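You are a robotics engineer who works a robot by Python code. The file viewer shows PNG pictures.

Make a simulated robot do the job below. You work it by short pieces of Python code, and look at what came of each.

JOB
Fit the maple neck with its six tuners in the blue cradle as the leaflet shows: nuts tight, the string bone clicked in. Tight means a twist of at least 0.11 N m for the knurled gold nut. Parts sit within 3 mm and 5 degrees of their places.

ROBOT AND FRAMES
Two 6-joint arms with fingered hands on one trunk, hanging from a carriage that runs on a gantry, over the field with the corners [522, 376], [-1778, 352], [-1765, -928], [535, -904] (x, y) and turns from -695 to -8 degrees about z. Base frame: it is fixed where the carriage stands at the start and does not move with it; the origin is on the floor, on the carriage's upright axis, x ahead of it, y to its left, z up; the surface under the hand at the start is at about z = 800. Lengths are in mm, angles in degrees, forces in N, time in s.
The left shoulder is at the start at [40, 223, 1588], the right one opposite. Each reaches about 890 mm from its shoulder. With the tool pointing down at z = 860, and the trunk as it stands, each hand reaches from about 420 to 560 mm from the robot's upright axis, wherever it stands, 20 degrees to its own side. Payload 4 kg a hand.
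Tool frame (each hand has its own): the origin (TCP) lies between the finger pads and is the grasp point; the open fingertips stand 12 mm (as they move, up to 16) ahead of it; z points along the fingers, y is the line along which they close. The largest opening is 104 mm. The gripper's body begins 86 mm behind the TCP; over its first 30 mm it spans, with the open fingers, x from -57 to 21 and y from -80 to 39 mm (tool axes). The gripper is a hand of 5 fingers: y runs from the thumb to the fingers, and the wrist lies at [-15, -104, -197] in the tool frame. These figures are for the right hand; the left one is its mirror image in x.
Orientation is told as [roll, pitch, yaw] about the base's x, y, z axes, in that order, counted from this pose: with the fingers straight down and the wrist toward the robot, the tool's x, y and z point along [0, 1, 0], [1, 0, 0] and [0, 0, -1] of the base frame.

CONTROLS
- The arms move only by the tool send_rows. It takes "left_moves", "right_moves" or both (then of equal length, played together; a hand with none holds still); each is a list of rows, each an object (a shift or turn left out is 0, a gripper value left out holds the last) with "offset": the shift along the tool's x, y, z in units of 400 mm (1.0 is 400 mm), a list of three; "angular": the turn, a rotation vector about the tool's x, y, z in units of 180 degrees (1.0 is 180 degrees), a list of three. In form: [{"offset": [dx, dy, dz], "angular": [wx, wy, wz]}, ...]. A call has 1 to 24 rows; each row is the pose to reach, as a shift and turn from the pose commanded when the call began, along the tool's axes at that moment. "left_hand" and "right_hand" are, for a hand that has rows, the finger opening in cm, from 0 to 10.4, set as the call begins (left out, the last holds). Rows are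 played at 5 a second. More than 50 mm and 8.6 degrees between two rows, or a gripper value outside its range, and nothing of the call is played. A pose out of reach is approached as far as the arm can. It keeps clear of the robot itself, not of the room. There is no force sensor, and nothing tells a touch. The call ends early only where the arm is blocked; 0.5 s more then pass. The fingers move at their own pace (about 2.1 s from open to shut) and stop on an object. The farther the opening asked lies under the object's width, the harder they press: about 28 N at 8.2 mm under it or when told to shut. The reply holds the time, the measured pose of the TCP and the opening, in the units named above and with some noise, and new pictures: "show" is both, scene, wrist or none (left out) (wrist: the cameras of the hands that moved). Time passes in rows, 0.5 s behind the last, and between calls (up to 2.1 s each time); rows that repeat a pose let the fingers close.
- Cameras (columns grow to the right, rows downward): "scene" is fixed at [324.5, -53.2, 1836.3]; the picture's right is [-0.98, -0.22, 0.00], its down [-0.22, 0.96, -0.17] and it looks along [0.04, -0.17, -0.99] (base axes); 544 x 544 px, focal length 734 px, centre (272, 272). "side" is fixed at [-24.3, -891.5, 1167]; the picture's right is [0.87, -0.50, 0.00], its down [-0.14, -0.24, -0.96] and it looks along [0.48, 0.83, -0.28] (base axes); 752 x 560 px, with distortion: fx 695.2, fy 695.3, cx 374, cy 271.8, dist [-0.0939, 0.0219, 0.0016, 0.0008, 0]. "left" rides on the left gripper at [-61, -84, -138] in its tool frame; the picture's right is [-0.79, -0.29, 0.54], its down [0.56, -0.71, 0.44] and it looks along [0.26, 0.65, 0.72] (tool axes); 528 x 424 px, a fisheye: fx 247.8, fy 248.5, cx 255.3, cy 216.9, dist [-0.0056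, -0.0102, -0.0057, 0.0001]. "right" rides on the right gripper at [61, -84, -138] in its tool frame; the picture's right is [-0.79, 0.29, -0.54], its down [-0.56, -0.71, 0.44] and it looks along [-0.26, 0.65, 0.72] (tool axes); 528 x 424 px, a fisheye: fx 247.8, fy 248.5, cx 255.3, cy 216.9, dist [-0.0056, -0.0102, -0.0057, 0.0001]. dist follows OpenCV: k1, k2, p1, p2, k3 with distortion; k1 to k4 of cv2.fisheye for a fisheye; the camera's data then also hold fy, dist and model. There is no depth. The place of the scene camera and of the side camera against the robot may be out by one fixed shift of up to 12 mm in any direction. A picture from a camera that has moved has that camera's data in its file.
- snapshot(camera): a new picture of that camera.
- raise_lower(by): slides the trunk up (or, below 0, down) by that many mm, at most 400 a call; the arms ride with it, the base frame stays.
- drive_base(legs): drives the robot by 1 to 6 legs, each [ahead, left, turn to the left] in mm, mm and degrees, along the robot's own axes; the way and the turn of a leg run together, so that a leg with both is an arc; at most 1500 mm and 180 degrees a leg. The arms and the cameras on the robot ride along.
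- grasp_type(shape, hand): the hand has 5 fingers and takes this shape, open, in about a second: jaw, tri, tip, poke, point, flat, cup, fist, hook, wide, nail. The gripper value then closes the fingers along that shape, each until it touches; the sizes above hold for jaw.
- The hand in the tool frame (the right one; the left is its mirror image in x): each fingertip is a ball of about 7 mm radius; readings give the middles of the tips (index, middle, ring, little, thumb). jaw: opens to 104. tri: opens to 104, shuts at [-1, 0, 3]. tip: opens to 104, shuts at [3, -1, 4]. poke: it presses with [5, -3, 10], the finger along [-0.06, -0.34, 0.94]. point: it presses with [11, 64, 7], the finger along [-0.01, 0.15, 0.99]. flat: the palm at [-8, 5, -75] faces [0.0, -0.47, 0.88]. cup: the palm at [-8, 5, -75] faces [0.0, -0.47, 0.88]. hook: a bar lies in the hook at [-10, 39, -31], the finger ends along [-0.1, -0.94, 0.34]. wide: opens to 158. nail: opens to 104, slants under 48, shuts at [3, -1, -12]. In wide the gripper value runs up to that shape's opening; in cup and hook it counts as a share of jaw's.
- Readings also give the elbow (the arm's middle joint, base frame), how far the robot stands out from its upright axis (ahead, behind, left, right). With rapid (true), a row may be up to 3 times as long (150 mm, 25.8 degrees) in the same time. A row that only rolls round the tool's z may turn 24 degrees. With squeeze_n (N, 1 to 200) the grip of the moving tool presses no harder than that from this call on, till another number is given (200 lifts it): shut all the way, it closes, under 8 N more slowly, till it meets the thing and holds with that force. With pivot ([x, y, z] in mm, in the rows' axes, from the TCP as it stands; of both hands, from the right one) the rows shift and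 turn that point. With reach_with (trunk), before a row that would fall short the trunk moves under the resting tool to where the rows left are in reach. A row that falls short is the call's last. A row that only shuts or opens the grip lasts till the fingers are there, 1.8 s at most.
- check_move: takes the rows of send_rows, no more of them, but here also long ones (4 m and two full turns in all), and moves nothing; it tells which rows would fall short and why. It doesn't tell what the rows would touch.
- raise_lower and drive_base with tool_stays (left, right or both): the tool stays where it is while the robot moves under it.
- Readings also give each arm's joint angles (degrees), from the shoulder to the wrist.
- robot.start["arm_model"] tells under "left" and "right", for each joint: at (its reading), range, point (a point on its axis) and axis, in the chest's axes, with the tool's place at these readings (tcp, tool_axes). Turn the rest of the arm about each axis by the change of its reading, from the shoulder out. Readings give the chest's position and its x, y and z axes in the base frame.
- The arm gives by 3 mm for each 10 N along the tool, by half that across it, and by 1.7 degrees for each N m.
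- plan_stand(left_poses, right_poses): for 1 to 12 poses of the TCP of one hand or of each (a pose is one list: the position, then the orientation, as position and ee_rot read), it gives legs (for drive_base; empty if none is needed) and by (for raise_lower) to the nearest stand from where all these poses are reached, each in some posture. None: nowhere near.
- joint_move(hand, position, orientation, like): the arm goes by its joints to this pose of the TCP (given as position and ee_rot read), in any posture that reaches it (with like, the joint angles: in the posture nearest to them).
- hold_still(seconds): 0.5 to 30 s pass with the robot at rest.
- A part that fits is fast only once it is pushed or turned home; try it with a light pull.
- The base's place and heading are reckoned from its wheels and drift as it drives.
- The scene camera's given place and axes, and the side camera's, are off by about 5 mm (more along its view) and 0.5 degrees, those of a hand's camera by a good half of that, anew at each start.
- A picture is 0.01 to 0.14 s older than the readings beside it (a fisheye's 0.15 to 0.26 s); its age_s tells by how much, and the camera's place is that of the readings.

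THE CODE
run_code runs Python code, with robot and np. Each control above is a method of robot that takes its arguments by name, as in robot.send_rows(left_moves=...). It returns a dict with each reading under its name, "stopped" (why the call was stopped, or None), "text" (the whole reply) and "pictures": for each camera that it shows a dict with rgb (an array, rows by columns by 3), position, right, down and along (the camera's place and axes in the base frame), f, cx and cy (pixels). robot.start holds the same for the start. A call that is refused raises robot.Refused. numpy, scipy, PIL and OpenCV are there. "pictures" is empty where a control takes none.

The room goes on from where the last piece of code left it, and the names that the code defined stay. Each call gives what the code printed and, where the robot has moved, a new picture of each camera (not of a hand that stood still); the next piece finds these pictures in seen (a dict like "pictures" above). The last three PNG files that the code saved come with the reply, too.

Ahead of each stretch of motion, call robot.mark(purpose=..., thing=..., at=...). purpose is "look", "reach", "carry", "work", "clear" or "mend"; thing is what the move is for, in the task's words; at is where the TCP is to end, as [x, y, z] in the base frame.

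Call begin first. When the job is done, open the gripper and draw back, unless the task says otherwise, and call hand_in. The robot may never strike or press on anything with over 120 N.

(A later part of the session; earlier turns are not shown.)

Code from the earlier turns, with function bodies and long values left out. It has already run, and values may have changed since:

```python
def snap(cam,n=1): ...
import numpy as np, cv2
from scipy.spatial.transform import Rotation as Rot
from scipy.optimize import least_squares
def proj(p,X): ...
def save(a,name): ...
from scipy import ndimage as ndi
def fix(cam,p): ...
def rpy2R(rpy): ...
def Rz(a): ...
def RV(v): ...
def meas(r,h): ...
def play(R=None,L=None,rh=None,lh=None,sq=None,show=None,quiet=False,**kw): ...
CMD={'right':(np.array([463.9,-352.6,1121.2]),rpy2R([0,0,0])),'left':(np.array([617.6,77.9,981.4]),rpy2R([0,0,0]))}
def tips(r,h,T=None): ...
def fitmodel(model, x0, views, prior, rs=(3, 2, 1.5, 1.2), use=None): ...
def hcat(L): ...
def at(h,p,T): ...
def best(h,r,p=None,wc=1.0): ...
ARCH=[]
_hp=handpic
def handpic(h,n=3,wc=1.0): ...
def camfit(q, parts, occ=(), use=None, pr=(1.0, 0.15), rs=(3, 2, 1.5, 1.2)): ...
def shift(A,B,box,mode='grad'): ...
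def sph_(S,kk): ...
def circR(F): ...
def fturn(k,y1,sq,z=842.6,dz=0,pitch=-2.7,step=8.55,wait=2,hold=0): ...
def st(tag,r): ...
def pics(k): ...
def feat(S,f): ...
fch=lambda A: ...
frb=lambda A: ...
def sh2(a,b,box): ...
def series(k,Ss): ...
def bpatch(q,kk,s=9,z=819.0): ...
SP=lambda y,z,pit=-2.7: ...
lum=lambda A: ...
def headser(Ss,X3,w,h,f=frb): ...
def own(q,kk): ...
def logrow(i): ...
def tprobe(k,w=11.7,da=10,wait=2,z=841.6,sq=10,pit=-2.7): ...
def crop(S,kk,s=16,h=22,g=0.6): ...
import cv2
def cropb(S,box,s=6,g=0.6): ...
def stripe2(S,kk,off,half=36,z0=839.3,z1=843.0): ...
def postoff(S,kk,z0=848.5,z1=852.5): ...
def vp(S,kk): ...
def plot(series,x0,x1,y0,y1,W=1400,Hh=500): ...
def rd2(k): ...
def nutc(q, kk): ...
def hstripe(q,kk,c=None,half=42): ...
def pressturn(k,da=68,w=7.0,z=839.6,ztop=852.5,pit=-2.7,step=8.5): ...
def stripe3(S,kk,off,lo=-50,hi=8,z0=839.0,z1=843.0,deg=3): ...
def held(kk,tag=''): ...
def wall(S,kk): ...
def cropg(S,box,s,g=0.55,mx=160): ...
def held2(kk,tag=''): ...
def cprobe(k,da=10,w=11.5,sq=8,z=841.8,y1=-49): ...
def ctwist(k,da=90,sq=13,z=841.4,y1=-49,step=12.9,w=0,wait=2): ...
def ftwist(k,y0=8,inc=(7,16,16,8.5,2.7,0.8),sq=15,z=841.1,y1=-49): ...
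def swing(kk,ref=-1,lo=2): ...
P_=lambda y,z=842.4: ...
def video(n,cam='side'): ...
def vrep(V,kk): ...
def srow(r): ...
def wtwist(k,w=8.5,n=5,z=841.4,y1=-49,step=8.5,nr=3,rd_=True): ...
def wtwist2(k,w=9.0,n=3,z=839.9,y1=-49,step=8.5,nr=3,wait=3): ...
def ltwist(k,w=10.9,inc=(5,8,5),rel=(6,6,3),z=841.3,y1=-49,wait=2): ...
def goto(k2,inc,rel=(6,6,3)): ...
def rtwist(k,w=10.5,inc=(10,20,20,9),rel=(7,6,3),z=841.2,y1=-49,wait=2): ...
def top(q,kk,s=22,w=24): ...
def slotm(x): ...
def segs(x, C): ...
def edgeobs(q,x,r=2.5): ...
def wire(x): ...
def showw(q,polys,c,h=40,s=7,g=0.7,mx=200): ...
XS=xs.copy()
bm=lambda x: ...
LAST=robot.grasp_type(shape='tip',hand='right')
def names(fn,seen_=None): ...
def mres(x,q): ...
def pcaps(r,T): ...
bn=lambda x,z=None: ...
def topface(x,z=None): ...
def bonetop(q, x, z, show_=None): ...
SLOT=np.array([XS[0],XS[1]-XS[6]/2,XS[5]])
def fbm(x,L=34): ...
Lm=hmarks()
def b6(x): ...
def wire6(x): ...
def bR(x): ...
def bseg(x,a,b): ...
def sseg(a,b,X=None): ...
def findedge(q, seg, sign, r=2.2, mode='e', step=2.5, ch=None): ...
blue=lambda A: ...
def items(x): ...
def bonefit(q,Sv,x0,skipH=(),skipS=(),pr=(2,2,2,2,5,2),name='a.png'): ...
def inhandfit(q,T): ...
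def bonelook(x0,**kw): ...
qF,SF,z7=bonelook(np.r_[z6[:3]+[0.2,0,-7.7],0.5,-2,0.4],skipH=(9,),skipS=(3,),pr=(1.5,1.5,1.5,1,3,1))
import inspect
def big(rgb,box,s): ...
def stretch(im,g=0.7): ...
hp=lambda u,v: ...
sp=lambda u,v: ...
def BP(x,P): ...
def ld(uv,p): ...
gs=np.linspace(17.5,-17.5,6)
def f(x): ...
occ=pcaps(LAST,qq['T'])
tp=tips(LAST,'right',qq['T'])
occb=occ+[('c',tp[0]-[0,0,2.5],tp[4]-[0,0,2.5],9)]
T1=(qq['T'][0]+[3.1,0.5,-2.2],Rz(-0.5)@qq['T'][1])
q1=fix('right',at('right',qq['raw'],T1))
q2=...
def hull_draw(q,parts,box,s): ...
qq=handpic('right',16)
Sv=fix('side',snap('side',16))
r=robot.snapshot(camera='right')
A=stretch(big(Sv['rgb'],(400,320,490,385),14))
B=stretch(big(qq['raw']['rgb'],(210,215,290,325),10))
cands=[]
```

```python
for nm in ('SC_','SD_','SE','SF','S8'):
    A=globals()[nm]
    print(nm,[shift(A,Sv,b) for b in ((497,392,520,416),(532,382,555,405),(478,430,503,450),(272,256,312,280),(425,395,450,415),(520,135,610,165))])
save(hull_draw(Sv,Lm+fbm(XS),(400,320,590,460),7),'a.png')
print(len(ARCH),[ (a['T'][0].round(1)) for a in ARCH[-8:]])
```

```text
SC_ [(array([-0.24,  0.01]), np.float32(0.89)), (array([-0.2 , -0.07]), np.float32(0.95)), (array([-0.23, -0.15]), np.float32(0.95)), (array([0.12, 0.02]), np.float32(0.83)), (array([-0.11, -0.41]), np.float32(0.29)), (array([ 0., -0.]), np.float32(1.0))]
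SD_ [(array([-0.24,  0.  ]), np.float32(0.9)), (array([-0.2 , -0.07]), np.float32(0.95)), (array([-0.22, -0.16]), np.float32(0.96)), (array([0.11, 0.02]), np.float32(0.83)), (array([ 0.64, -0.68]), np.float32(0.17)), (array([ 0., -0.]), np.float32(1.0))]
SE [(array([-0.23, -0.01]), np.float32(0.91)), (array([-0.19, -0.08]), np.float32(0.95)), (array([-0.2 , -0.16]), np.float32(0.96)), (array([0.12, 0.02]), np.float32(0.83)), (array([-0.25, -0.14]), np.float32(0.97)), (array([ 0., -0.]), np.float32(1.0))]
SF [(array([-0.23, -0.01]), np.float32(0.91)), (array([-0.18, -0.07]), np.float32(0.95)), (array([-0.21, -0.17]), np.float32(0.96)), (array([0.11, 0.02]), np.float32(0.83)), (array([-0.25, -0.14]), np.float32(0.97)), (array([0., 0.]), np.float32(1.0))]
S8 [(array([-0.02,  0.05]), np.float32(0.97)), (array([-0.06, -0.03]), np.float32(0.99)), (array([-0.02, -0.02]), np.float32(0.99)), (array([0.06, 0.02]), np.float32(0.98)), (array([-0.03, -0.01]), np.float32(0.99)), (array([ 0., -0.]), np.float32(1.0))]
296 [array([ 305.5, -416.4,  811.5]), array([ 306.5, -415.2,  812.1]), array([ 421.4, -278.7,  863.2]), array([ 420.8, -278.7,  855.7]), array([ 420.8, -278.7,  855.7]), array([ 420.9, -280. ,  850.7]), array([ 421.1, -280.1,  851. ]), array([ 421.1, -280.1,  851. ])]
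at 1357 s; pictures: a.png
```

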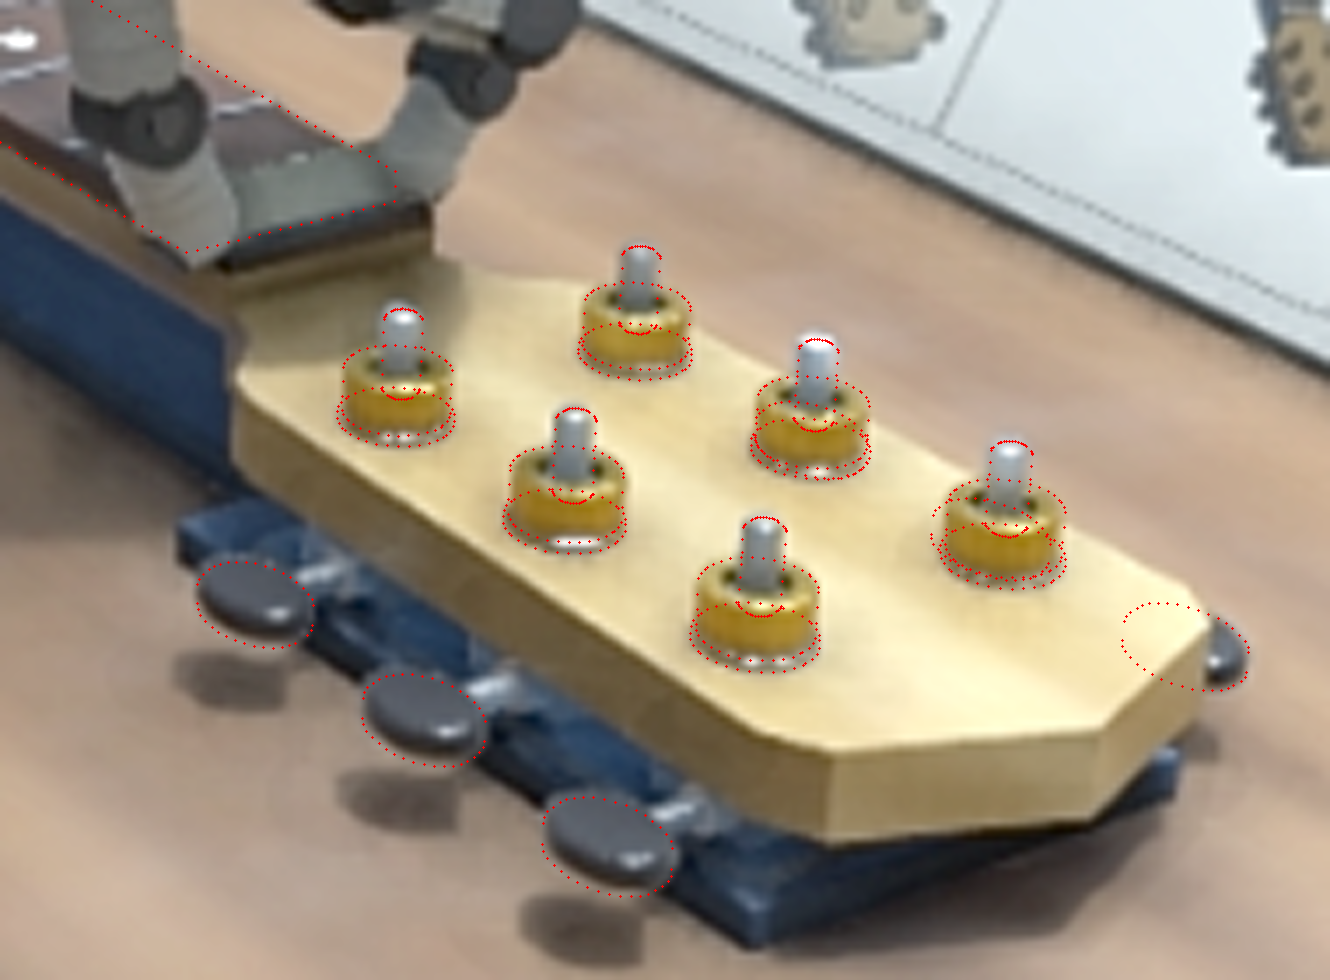

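```python
qa=ARCH[-4]; qb=ARCH[-1]
def refit(q,d0,rs=(4,3,2,1.5,1.2),pr=(1.5,0.25),L=None):
    L=L or LAST
    occ=pcaps(L,q['T']); tp=tips(L,'right',q['T']); occb=occ+[('c',tp[0]-[0,0,2.5],tp[4]-[0,0,2.5],9)]
    T1=(q['T'][0]+d0,Rz(-0.5)@q['T'][1]); q1=fix('right',at('right',q['raw'],T1)); q1.update(T=T1,raw=q['raw'],h='right')
    return camfit(q1,Lm+fbm(XS),occb+[('c',np.array([422,-120,846.]),np.array([422,-100,846.]),35)],pr=pr,rs=rs)
qa2=refit(qa,[2.9,-0.2,-1.5]); qb2=refit(qb,[3.1,-2.2,-1.5])
print(qa2['T'][0]-qa['T'][0],qb2['T'][0]-qb['T'][0],qb2['T'][0]-qa2['T'][0],np.degrees(Rot.from_matrix(qb2['T'][1]@qa2['T'][1].T).as_rotvec()),np.degrees(Rot.from_matrix(qb['T'][1]@qa['T'][1].T).as_rotvec()))
save(hull_draw(qa2,Lm+fbm(XS),(150,190,390,390),5),'a.png'); save(hull_draw(qb2,Lm+fbm(XS),(150,190,390,390),5),'b.png')
```

```text
camfit [-0.01  0.4  -0.17 -0.65  0.42 -0.34] [0.11 0.5  0.3  0.17 0.22 0.09] 0.79 tcp-cmd [ 3.54 -0.81  4.02]
camfit [-0.42  0.78  1.01  0.06  0.08 -0.3 ] [0.24 0.8  0.84 0.23 0.24 0.14] 0.54 tcp-cmd [ 3.54 -3.8   0.48]
[ 2.89  0.2  -1.67] [ 2.68 -1.42 -0.49] [ 0.01 -2.99 -3.54] [ 0.76 -0.85 -2.69] [ 0.07 -0.49 -2.74]
at 1357 s; pictures: a.png, b.png
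```

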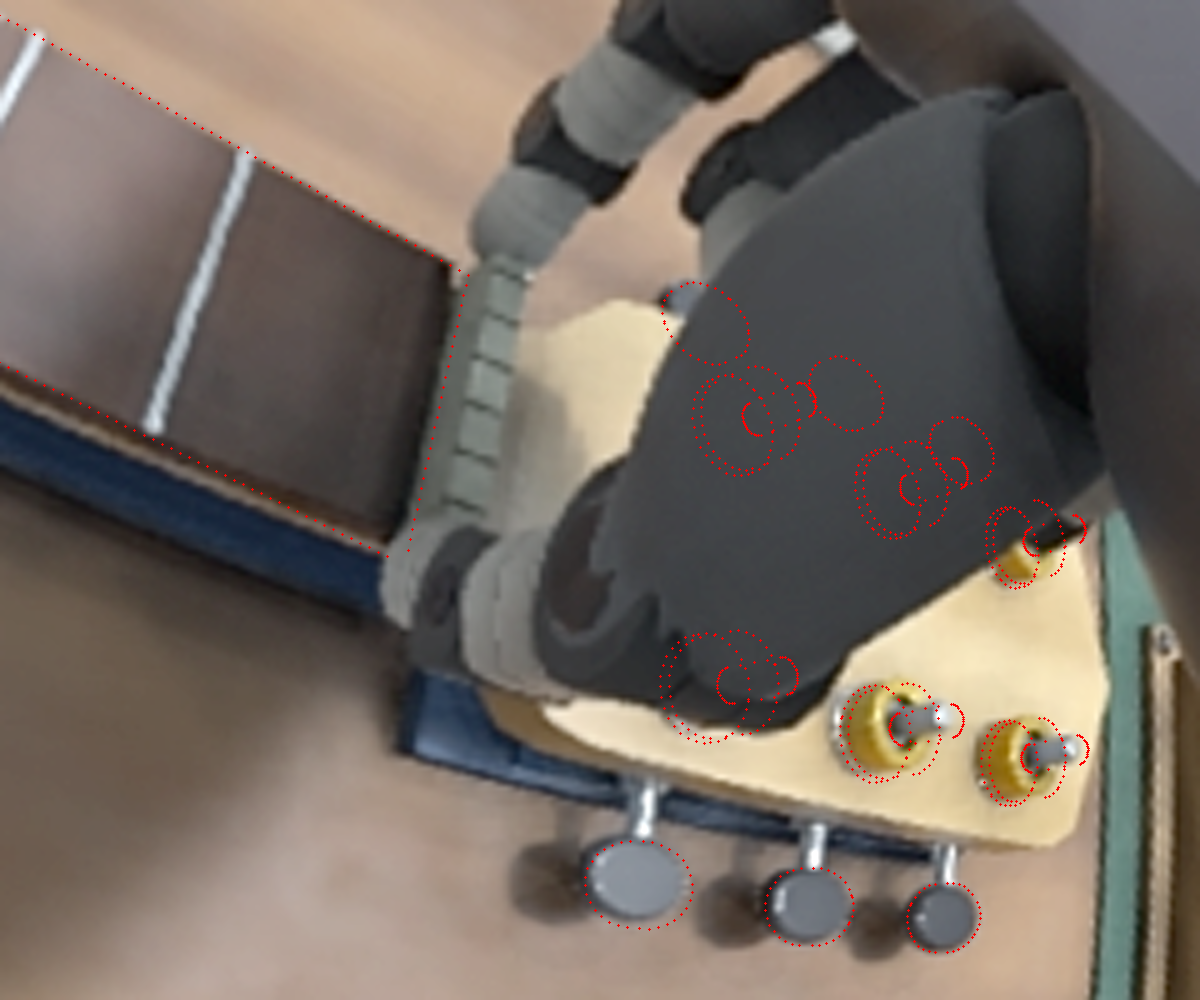

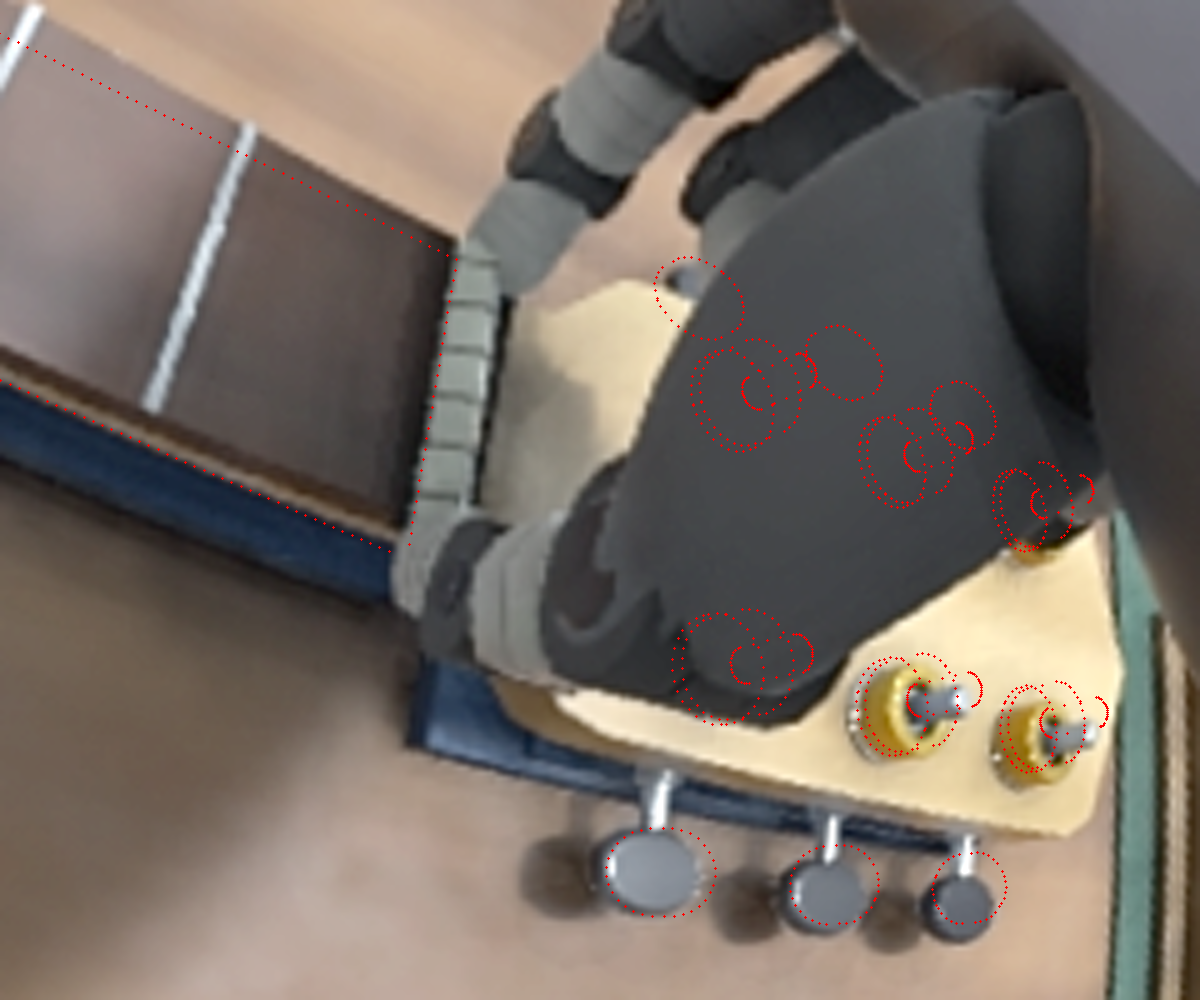

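```python
ax=lambda r:np.array([r['right'],r['down'],r['along']]).T
ra,rb=qa['raw'],qb['raw']
print(np.array(rb['position'])-ra['position'],np.degrees(Rot.from_matrix(ax(rb)@ax(ra).T).as_rotvec()))
print([k for k in ra]); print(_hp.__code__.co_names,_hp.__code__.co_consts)
print(np.degrees(Rot.from_matrix(qa['T'][1]@CMD['right'][1].T).as_rotvec()),np.degrees(Rot.from_matrix(qb['T'][1]@CMD['right'][1].T).as_rotvec()))
for k in range(3):
    s_=robot.snapshot(camera='right'); pp=s_['pictures']['right'] if 'pictures' in s_ else s_
    print(pp['position'],pp['right'],pp['down'],pp['along'])
print(ra['position'],ra['right'],ra['down'],ra['along'])
```

```text
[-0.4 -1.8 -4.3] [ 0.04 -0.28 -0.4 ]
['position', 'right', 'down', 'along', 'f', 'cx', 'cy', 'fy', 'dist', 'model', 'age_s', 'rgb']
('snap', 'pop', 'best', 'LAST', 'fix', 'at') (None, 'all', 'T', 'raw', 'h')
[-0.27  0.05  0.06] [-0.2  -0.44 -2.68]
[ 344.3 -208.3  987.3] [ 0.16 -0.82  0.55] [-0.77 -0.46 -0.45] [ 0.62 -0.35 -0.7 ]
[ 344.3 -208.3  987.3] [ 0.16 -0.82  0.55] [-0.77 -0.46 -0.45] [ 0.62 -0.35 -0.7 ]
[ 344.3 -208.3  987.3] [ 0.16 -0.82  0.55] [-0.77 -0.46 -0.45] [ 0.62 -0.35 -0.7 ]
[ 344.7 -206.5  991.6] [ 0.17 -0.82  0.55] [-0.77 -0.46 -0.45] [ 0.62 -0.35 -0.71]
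at 1357 s; pictures: none, as the robot has not moved
```

```python
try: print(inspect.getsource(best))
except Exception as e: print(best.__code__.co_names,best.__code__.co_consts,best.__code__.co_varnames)
def refit2(q,p,R,rs=(3,2,1.5,1.2),pr=(1.5,0.25),L=None):
    L=L or LAST
    T1=(np.array(p,float),R)
    occ=pcaps(L,T1); tp=tips(L,'right',T1); occb=occ+[('c',tp[0]-[0,0,2.5],tp[4]-[0,0,2.5],9)]
    q1=fix('right',at('right',q['raw'],T1)); q1.update(T=T1,raw=q['raw'],h='right')
    return camfit(q1,Lm+fbm(XS),occb+[('c',np.array([422,-120,846.]),np.array([422,-100,846.]),35)],pr=pr,rs=rs)
Rg=qa2['T'][1]
qb2=refit2(qb,qa2['T'][0]+[0.3,-1.5,-4.6],RV([0.04,-0.28,-0.4])@Rg)
print(qa2['T'][0],qb2['T'][0],qb2['T'][0]-qa2['T'][0],np.degrees(Rot.from_matrix(qb2['T'][1]@qa2['T'][1].T).as_rotvec()))
save(hull_draw(qb2,Lm+fbm(XS),(150,190,390,390),5),'b.png')
```

```text
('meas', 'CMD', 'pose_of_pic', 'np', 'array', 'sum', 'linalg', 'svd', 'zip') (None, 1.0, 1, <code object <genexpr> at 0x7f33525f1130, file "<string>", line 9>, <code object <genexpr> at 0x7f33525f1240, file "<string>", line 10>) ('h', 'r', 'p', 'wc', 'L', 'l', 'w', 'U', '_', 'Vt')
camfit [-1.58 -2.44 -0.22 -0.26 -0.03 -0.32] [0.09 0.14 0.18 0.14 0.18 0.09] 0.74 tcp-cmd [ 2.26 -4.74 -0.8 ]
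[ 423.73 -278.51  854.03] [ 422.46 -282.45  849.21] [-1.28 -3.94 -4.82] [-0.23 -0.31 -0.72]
at 1357 s; pictures: b.png
```

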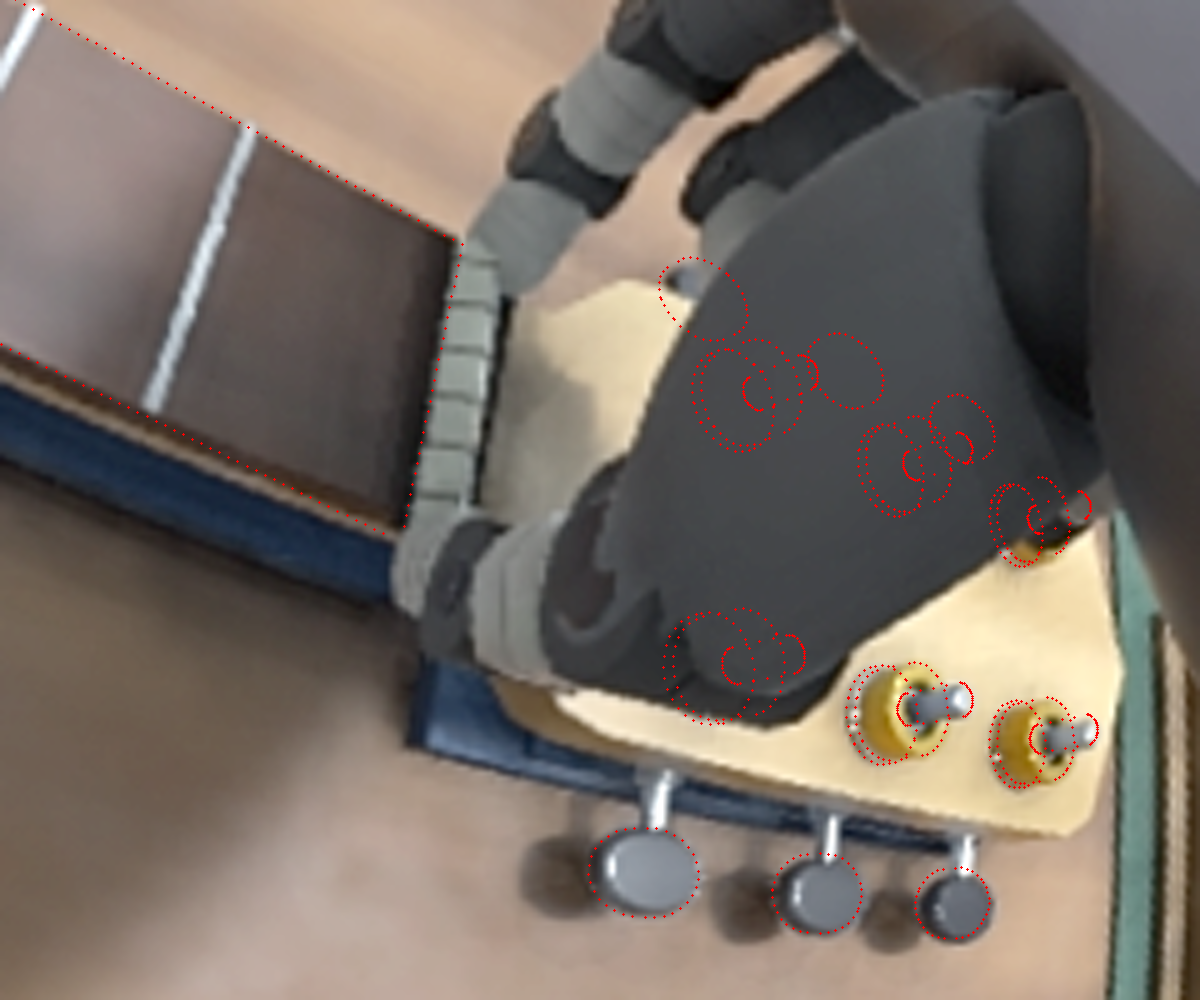

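```python
import types
mine={'R0','p0','P','r','x0','z','A','B','f','s','q','ax','hp','sp','gs','ld','tgt','big','stretch','GL','GR','BP','Image','cands','k','v','nm','qa','qb','ra','rb','pp','s_','Rg','occ','tp','T1','q1','q2','qq','refit','occb','Sv'}
def names(c):
    o=set(c.co_names)
    for k in c.co_consts:
        if isinstance(k,types.CodeType): o|=names(k)
    return o
import dis
def gl(c):
    o={i.argval for i in dis.get_instructions(c) if i.opname=='LOAD_GLOBAL'}
    for k in c.co_consts:
        if isinstance(k,types.CodeType): o|=gl(k)
    return o
for k_,v_ in list(globals().items()):
    if isinstance(v_,types.FunctionType) and v_.__globals__ is globals():
        u=gl(v_.__code__)&mine
        if u: print(k_,u)
print(gl(play.__code__)); dis.dis(rpy2R)
```

```text
save {'Image'}
rpy2R {'R0'}
R2rpy {'R0'}
look {'q'}
seated {'q'}
carry {'q'}
align {'q'}
release_and_go {'q'}
f {'gs', 'sp', 'hp', 'GR', 'BP', 'ld', 'GL'}
gori {'R0'}
wgrab {'Image'}
P_ {'k'}
big {'Image'}
SP {'k'}
plot {'Image'}
stretch {'Image'}
{'range', 'globals', 'robot', 'CMD', 'RuntimeError', 'np', 'rows_for', 'print', 'len', 'dict', 'LOG', 'brief', 'float'}
  3           RESUME                   0
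              LOAD_GLOBAL              0 (Rot)
              LOAD_ATTR                3 (from_euler + NULL|self)
              LOAD_CONST               1 ('xyz')
              LOAD_FAST                0 (rpy)
              LOAD_CONST               2 (True)
              LOAD_CONST               3 (('degrees',))
              CALL_KW                  3
              LOAD_ATTR                5 (as_matrix + NULL|self)
              CALL                     0
              LOAD_GLOBAL              6 (R0)
              BINARY_OP                4 (@)
              RETURN_VALUE
at 1357 s; pictures: none, as the robot has not moved
```

```python
R0=np.array([[0,1,0],[1,0,0],[0,0,-1.]])
print(meas(LAST,'right'))
qb=handpic('right',16); print(qb['T'][0],np.degrees(Rot.from_matrix(qb['T'][1]@CMD['right'][1].T).as_rotvec()))
def shift2(A,B,box,d0):
    x0,y0,x1,y1=box; f_=lambda p:np.log(p['rgb'].astype(np.float32).sum(2)+30)
    a,b=f_(A),f_(B); a=a-cv2.GaussianBlur(a,(0,0),3.0); b=b-cv2.GaussianBlur(b,(0,0),3.0); yy,xx=np.mgrid[y0:y1,x0:x1].astype(float)
    def e(d):
        w=ndi.map_coordinates(b,[yy+d[1],xx+d[0]],order=3); t=a[y0:y1,x0:x1]; w=(w-w.mean())/w.std(); t=(t-t.mean())/t.std(); return (w-t).ravel()
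    s=least_squares(e,d0); return s.x.round(2),round(1-np.mean(s.fun**2)/2,2)
for nm,b in (('wrist',(362,150,408,200)),('palm',(440,275,488,305)),('thumb knuckle',(404,298,428,312)),('idx knuckle',(462,312,478,326)),('thumb dip',(408,328,428,340))):
    print(nm,shift2(SF,Sv,b,[1.0,4.0]))
for d in ([0,0,-1],[0,-1,0],[1,0,0]): print(d,(proj(Sv,np.array([[421,-278,880.]])+d)-proj(Sv,np.array([[421,-278,880.]])))[0])
save(hcat([cropg(SF,(390,270,500,380),7,0.7,170),cropg(Sv,(390,270,500,380),7,0.7,170)]),'a.png')
```

```text
(array([ 421.5, -281.1,  851.4]), array([[ 0.13,  0.99,  0.02],
       [ 0.99, -0.13, -0.  ],
       [-0.  ,  0.02, -1.  ]]))
[ 421.06 -280.08  850.98] [-0.23 -0.08 -0.07]
wrist (array([-1.02,  5.39]), np.float32(0.97))
palm (array([-0.08,  4.77]), np.float32(0.96))
thumb knuckle (array([1.06, 4.75]), np.float32(0.98))
idx knuckle (array([-0.06,  4.56]), np.float32(0.95))
thumb dip (array([2.36, 4.34]), np.float32(0.89))
[0, 0, -1] [-0.03  0.81]
[0, -1, 0] [0.51 0.26]
[1, 0, 0] [ 0.71 -0.15]
at 1357 s; pictures: a.png
```

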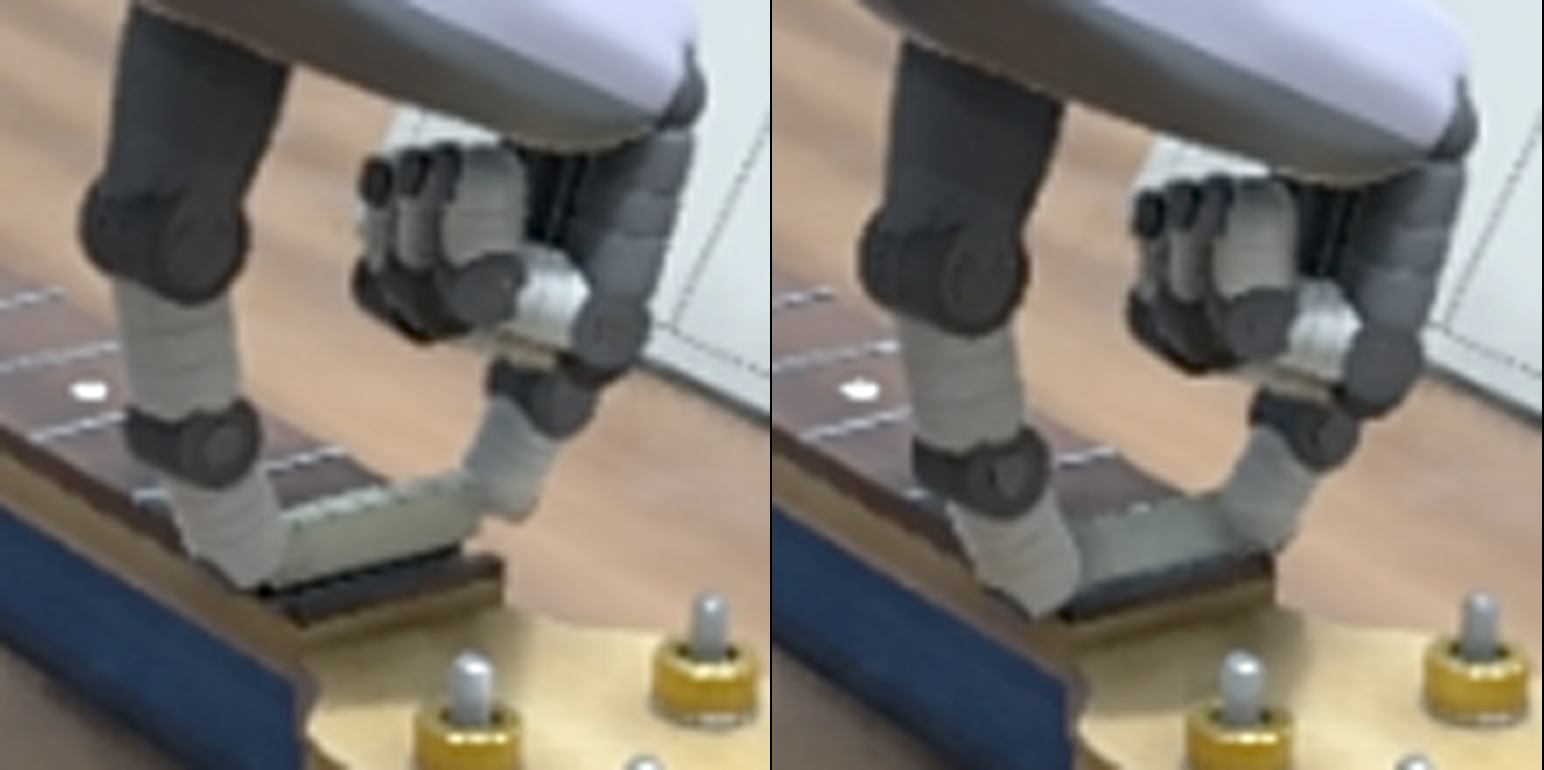

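```python
S9=Sv
GL9=[(308,265),(290,355),(277,452),(262,545),(245,643),(232,738)]; GR9=[(398,275),(388,360),(378,455),(365,550),(350,650),(335,745)]
def f9(x):
    o=[]
    for g,a,b in zip(gs,GL9,GR9):
        o+=list(proj(qb2,BP(x,[[g,2.92,10.9]]))[0]-hp(*a))
        o+=list(proj(qb2,BP(x,[[g,-2.92,10.9]]))[0]-hp(*b))
    e=proj(S9,BP(x,[[-21,-2.92,10.9],[21,-2.92,10.9]])); o+=[2*ld(e,sp(470,345)),2*ld(e,sp(750,287))]
    e=proj(S9,BP(x,[[-21,-2.92,0],[21,-2.92,0]])); o+=[2*ld(e,sp(480,472)),2*ld(e,sp(780,392))]
    return np.array(o)
s=least_squares(f9,[421,-277,843,0,-35,0]); print(s.x,s.x[:3]-SLOT,np.sqrt(np.diag(np.linalg.inv(s.jac.T@s.jac)))*0.4,s.fun.round(1))
x9=s.x
print('corners rel slot (y,z)',[(BP(x9,[[0,b,c]])[0]-SLOT)[1:].round(1) for b,c in((-2.92,0),(2.92,0),(2.92,10.9),(-2.92,10.9))])
save(hcat([showw(qb2,wire6(x9),SLOT+[0,0,6],h=42,s=9,mx=150),showw(S9,wire6(x9),SLOT+[0,0,4],h=30,s=13,mx=150)]),'b.png')
save(hcat([showw(qb2,wire(XS),SLOT+[0,0,6],h=42,s=9,mx=150),showw(S9,wire(XS),SLOT+[0,0,4],h=30,s=13,mx=150)]),'a.png')
print(tips(LAST,'right',qb2['T'])[[0,4]]-SLOT)
```

```text
[ 420.4  -279.28  844.34    3.06  -39.78    1.6 ] [-1.24 -3.8   3.59] [0.18 0.49 0.2  0.38 2.72 0.41] [ 0.3  0.4 -0.3 -0.2  0.7  0.2 -0.5  0.1  0.6 -0.4 -0.8 -0.2  0.6 -0.2 -0.8 -0.2  0.8 -0.2 -0.6 -0.2  0.5  0.5 -0.5  0.5  0.4  1.2 -0.2 -1.3]
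corners rel slot (y,z) [array([-6. ,  5.5]), array([-1.6,  1.7]), array([ 5.4, 10.1]), array([ 0.9, 13.8])]
[[ 23.22  -3.5    5.93]
 [-25.79  -3.38   4.58]]
at 1357 s; pictures: b.png, a.png
```

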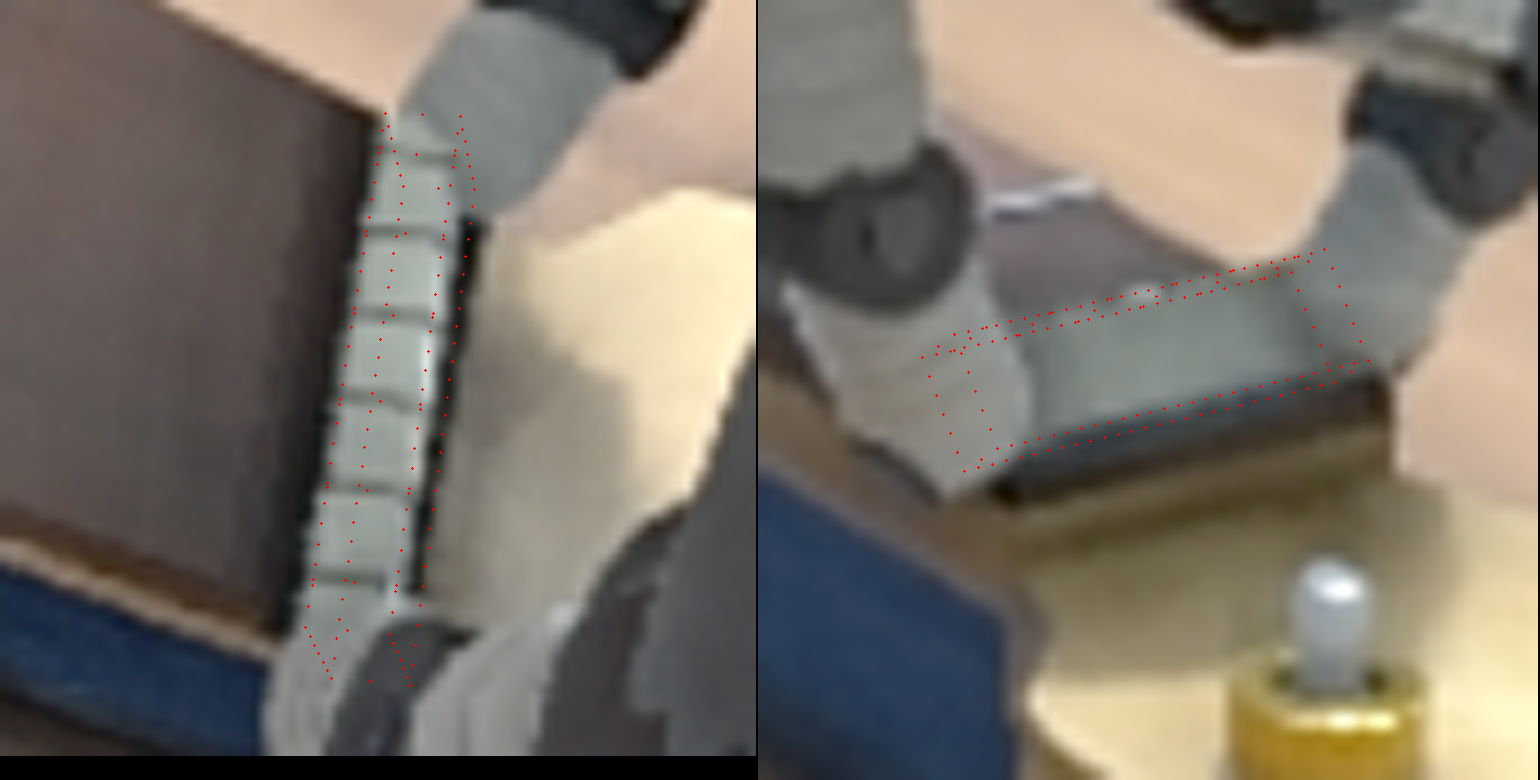

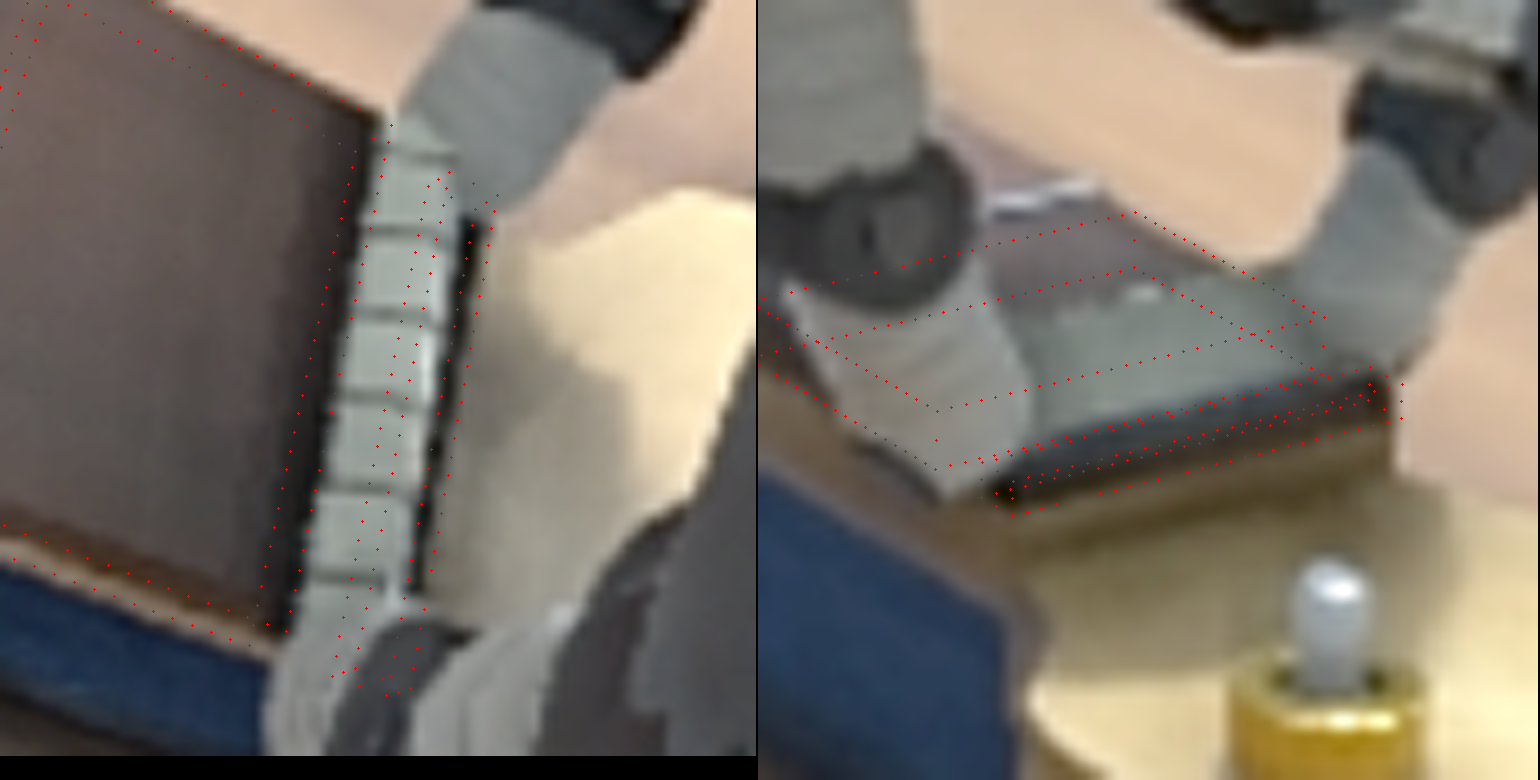

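```python
def balls(q,C,r,c,h,s,polys=(),mx=150):
    a=showw(q,list(polys),c,h=h,s=s,mx=mx); u=np.round(proj(q,np.array([c]))[0]).astype(int); b0=np.array([max(u[0]-h,0),max(u[1]-h,0)])
    for c_ in C:
        d=c_-np.array(q['position']); d/=np.linalg.norm(d); e1=np.cross(d,[0,0,1.]); e1/=np.linalg.norm(e1); e2=np.cross(d,e1)
        th=np.linspace(0,2*np.pi,40); uv=(proj(q,np.vstack([c_+r*(np.outer(np.cos(th),e1)+np.outer(np.sin(th),e2)),c_]))-b0+0.5)*s-0.5
        for p_ in uv: cv2.circle(a,(int(round(p_[0])),int(round(p_[1]))),1,(255,255,0),-1)
    return a
Fa=np.array([[8.1,25.3,4.1],[0.2,-27.7,3.5]]); Ca=qa2['T'][0]+Fa@qa2['T'][1].T
Cb=tips(LAST,'right',qb2['T'])[[0,4]]
print(Ca-SLOT,Cb-SLOT)
save(hcat([balls(qa2,Ca,7,SLOT+[0,0,6],50,7),balls(SF,Ca,7,SLOT+[0,0,8],35,10)]),'a.png')
save(hcat([balls(qb2,Cb,7,SLOT+[0,0,6],50,7),balls(S9,Cb,7,SLOT+[0,0,8],35,10)]),'b.png')
```

```text
[[ 28.36   1.13   9.38]
 [-25.23   1.24   9.44]] [[ 23.22  -3.5    5.93]
 [-25.79  -3.38   4.58]]
at 1357 s; pictures: a.png, b.png
```

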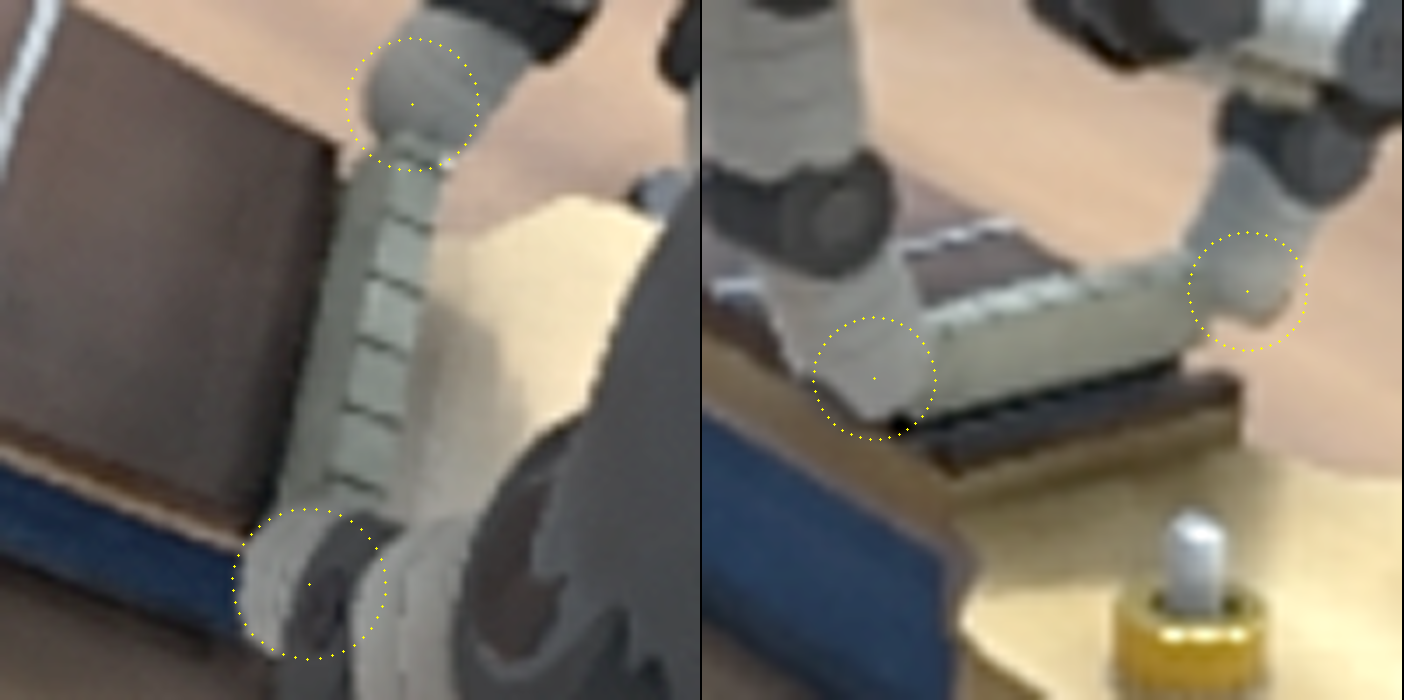

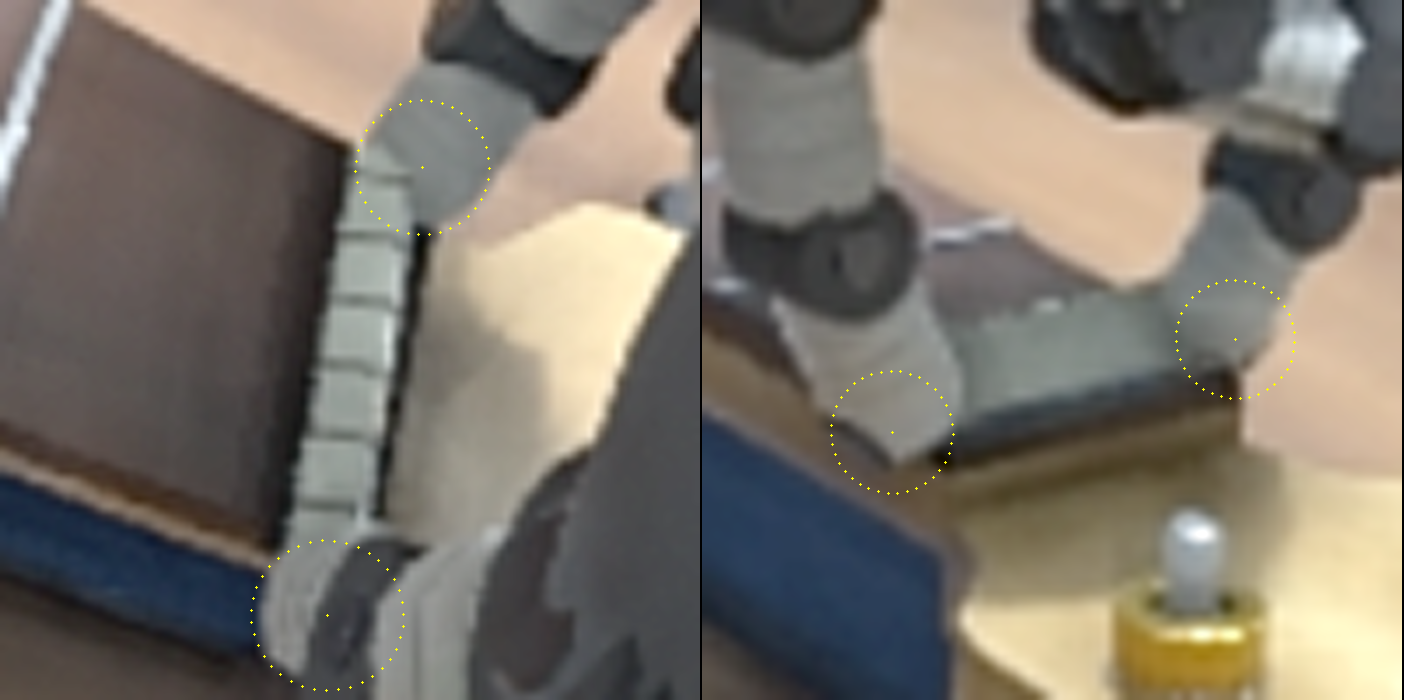

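```python
pc,Rc=CMD['right']
tg=pc+np.array([-0.5,-0.8,4.5])
robot.mark(purpose='mend',thing='string bone',at=[float(v) for v in tg])
P=[(pc+np.array(d),Rc) for d in ([-0.3,-1.2,0.5],[-0.5,-1.5,1.2],[-0.5,-1.3,2.6],[-0.5,-1.0,3.9],[-0.5,-0.8,4.5])]
r=play(R=P,rh=54,quiet=True)
print(LAST['stopped'],LAST['right_position'],LAST['right_ee_rot'],LAST['right_gripper_width'],LAST['right_fingertips'][0],LAST['right_fingertips'][4])
qc=handpic('right',12); S10=fix('side',snap('side',16))
stretch(big(S10['rgb'],(400,320,490,385),14)).save('a.png'); stretch(big(qc['raw']['rgb'],(210,215,290,325),10)).save('b.png')
```

```text
None [421.4, -281.1, 856.9] [-0.2, -1.1, -8.1] 54.9 [9.9, 32.9, 3.8] [0.6, -35.3, 3.1]
at 1359 s; pictures: scene, right, side, a.png, b.png
```

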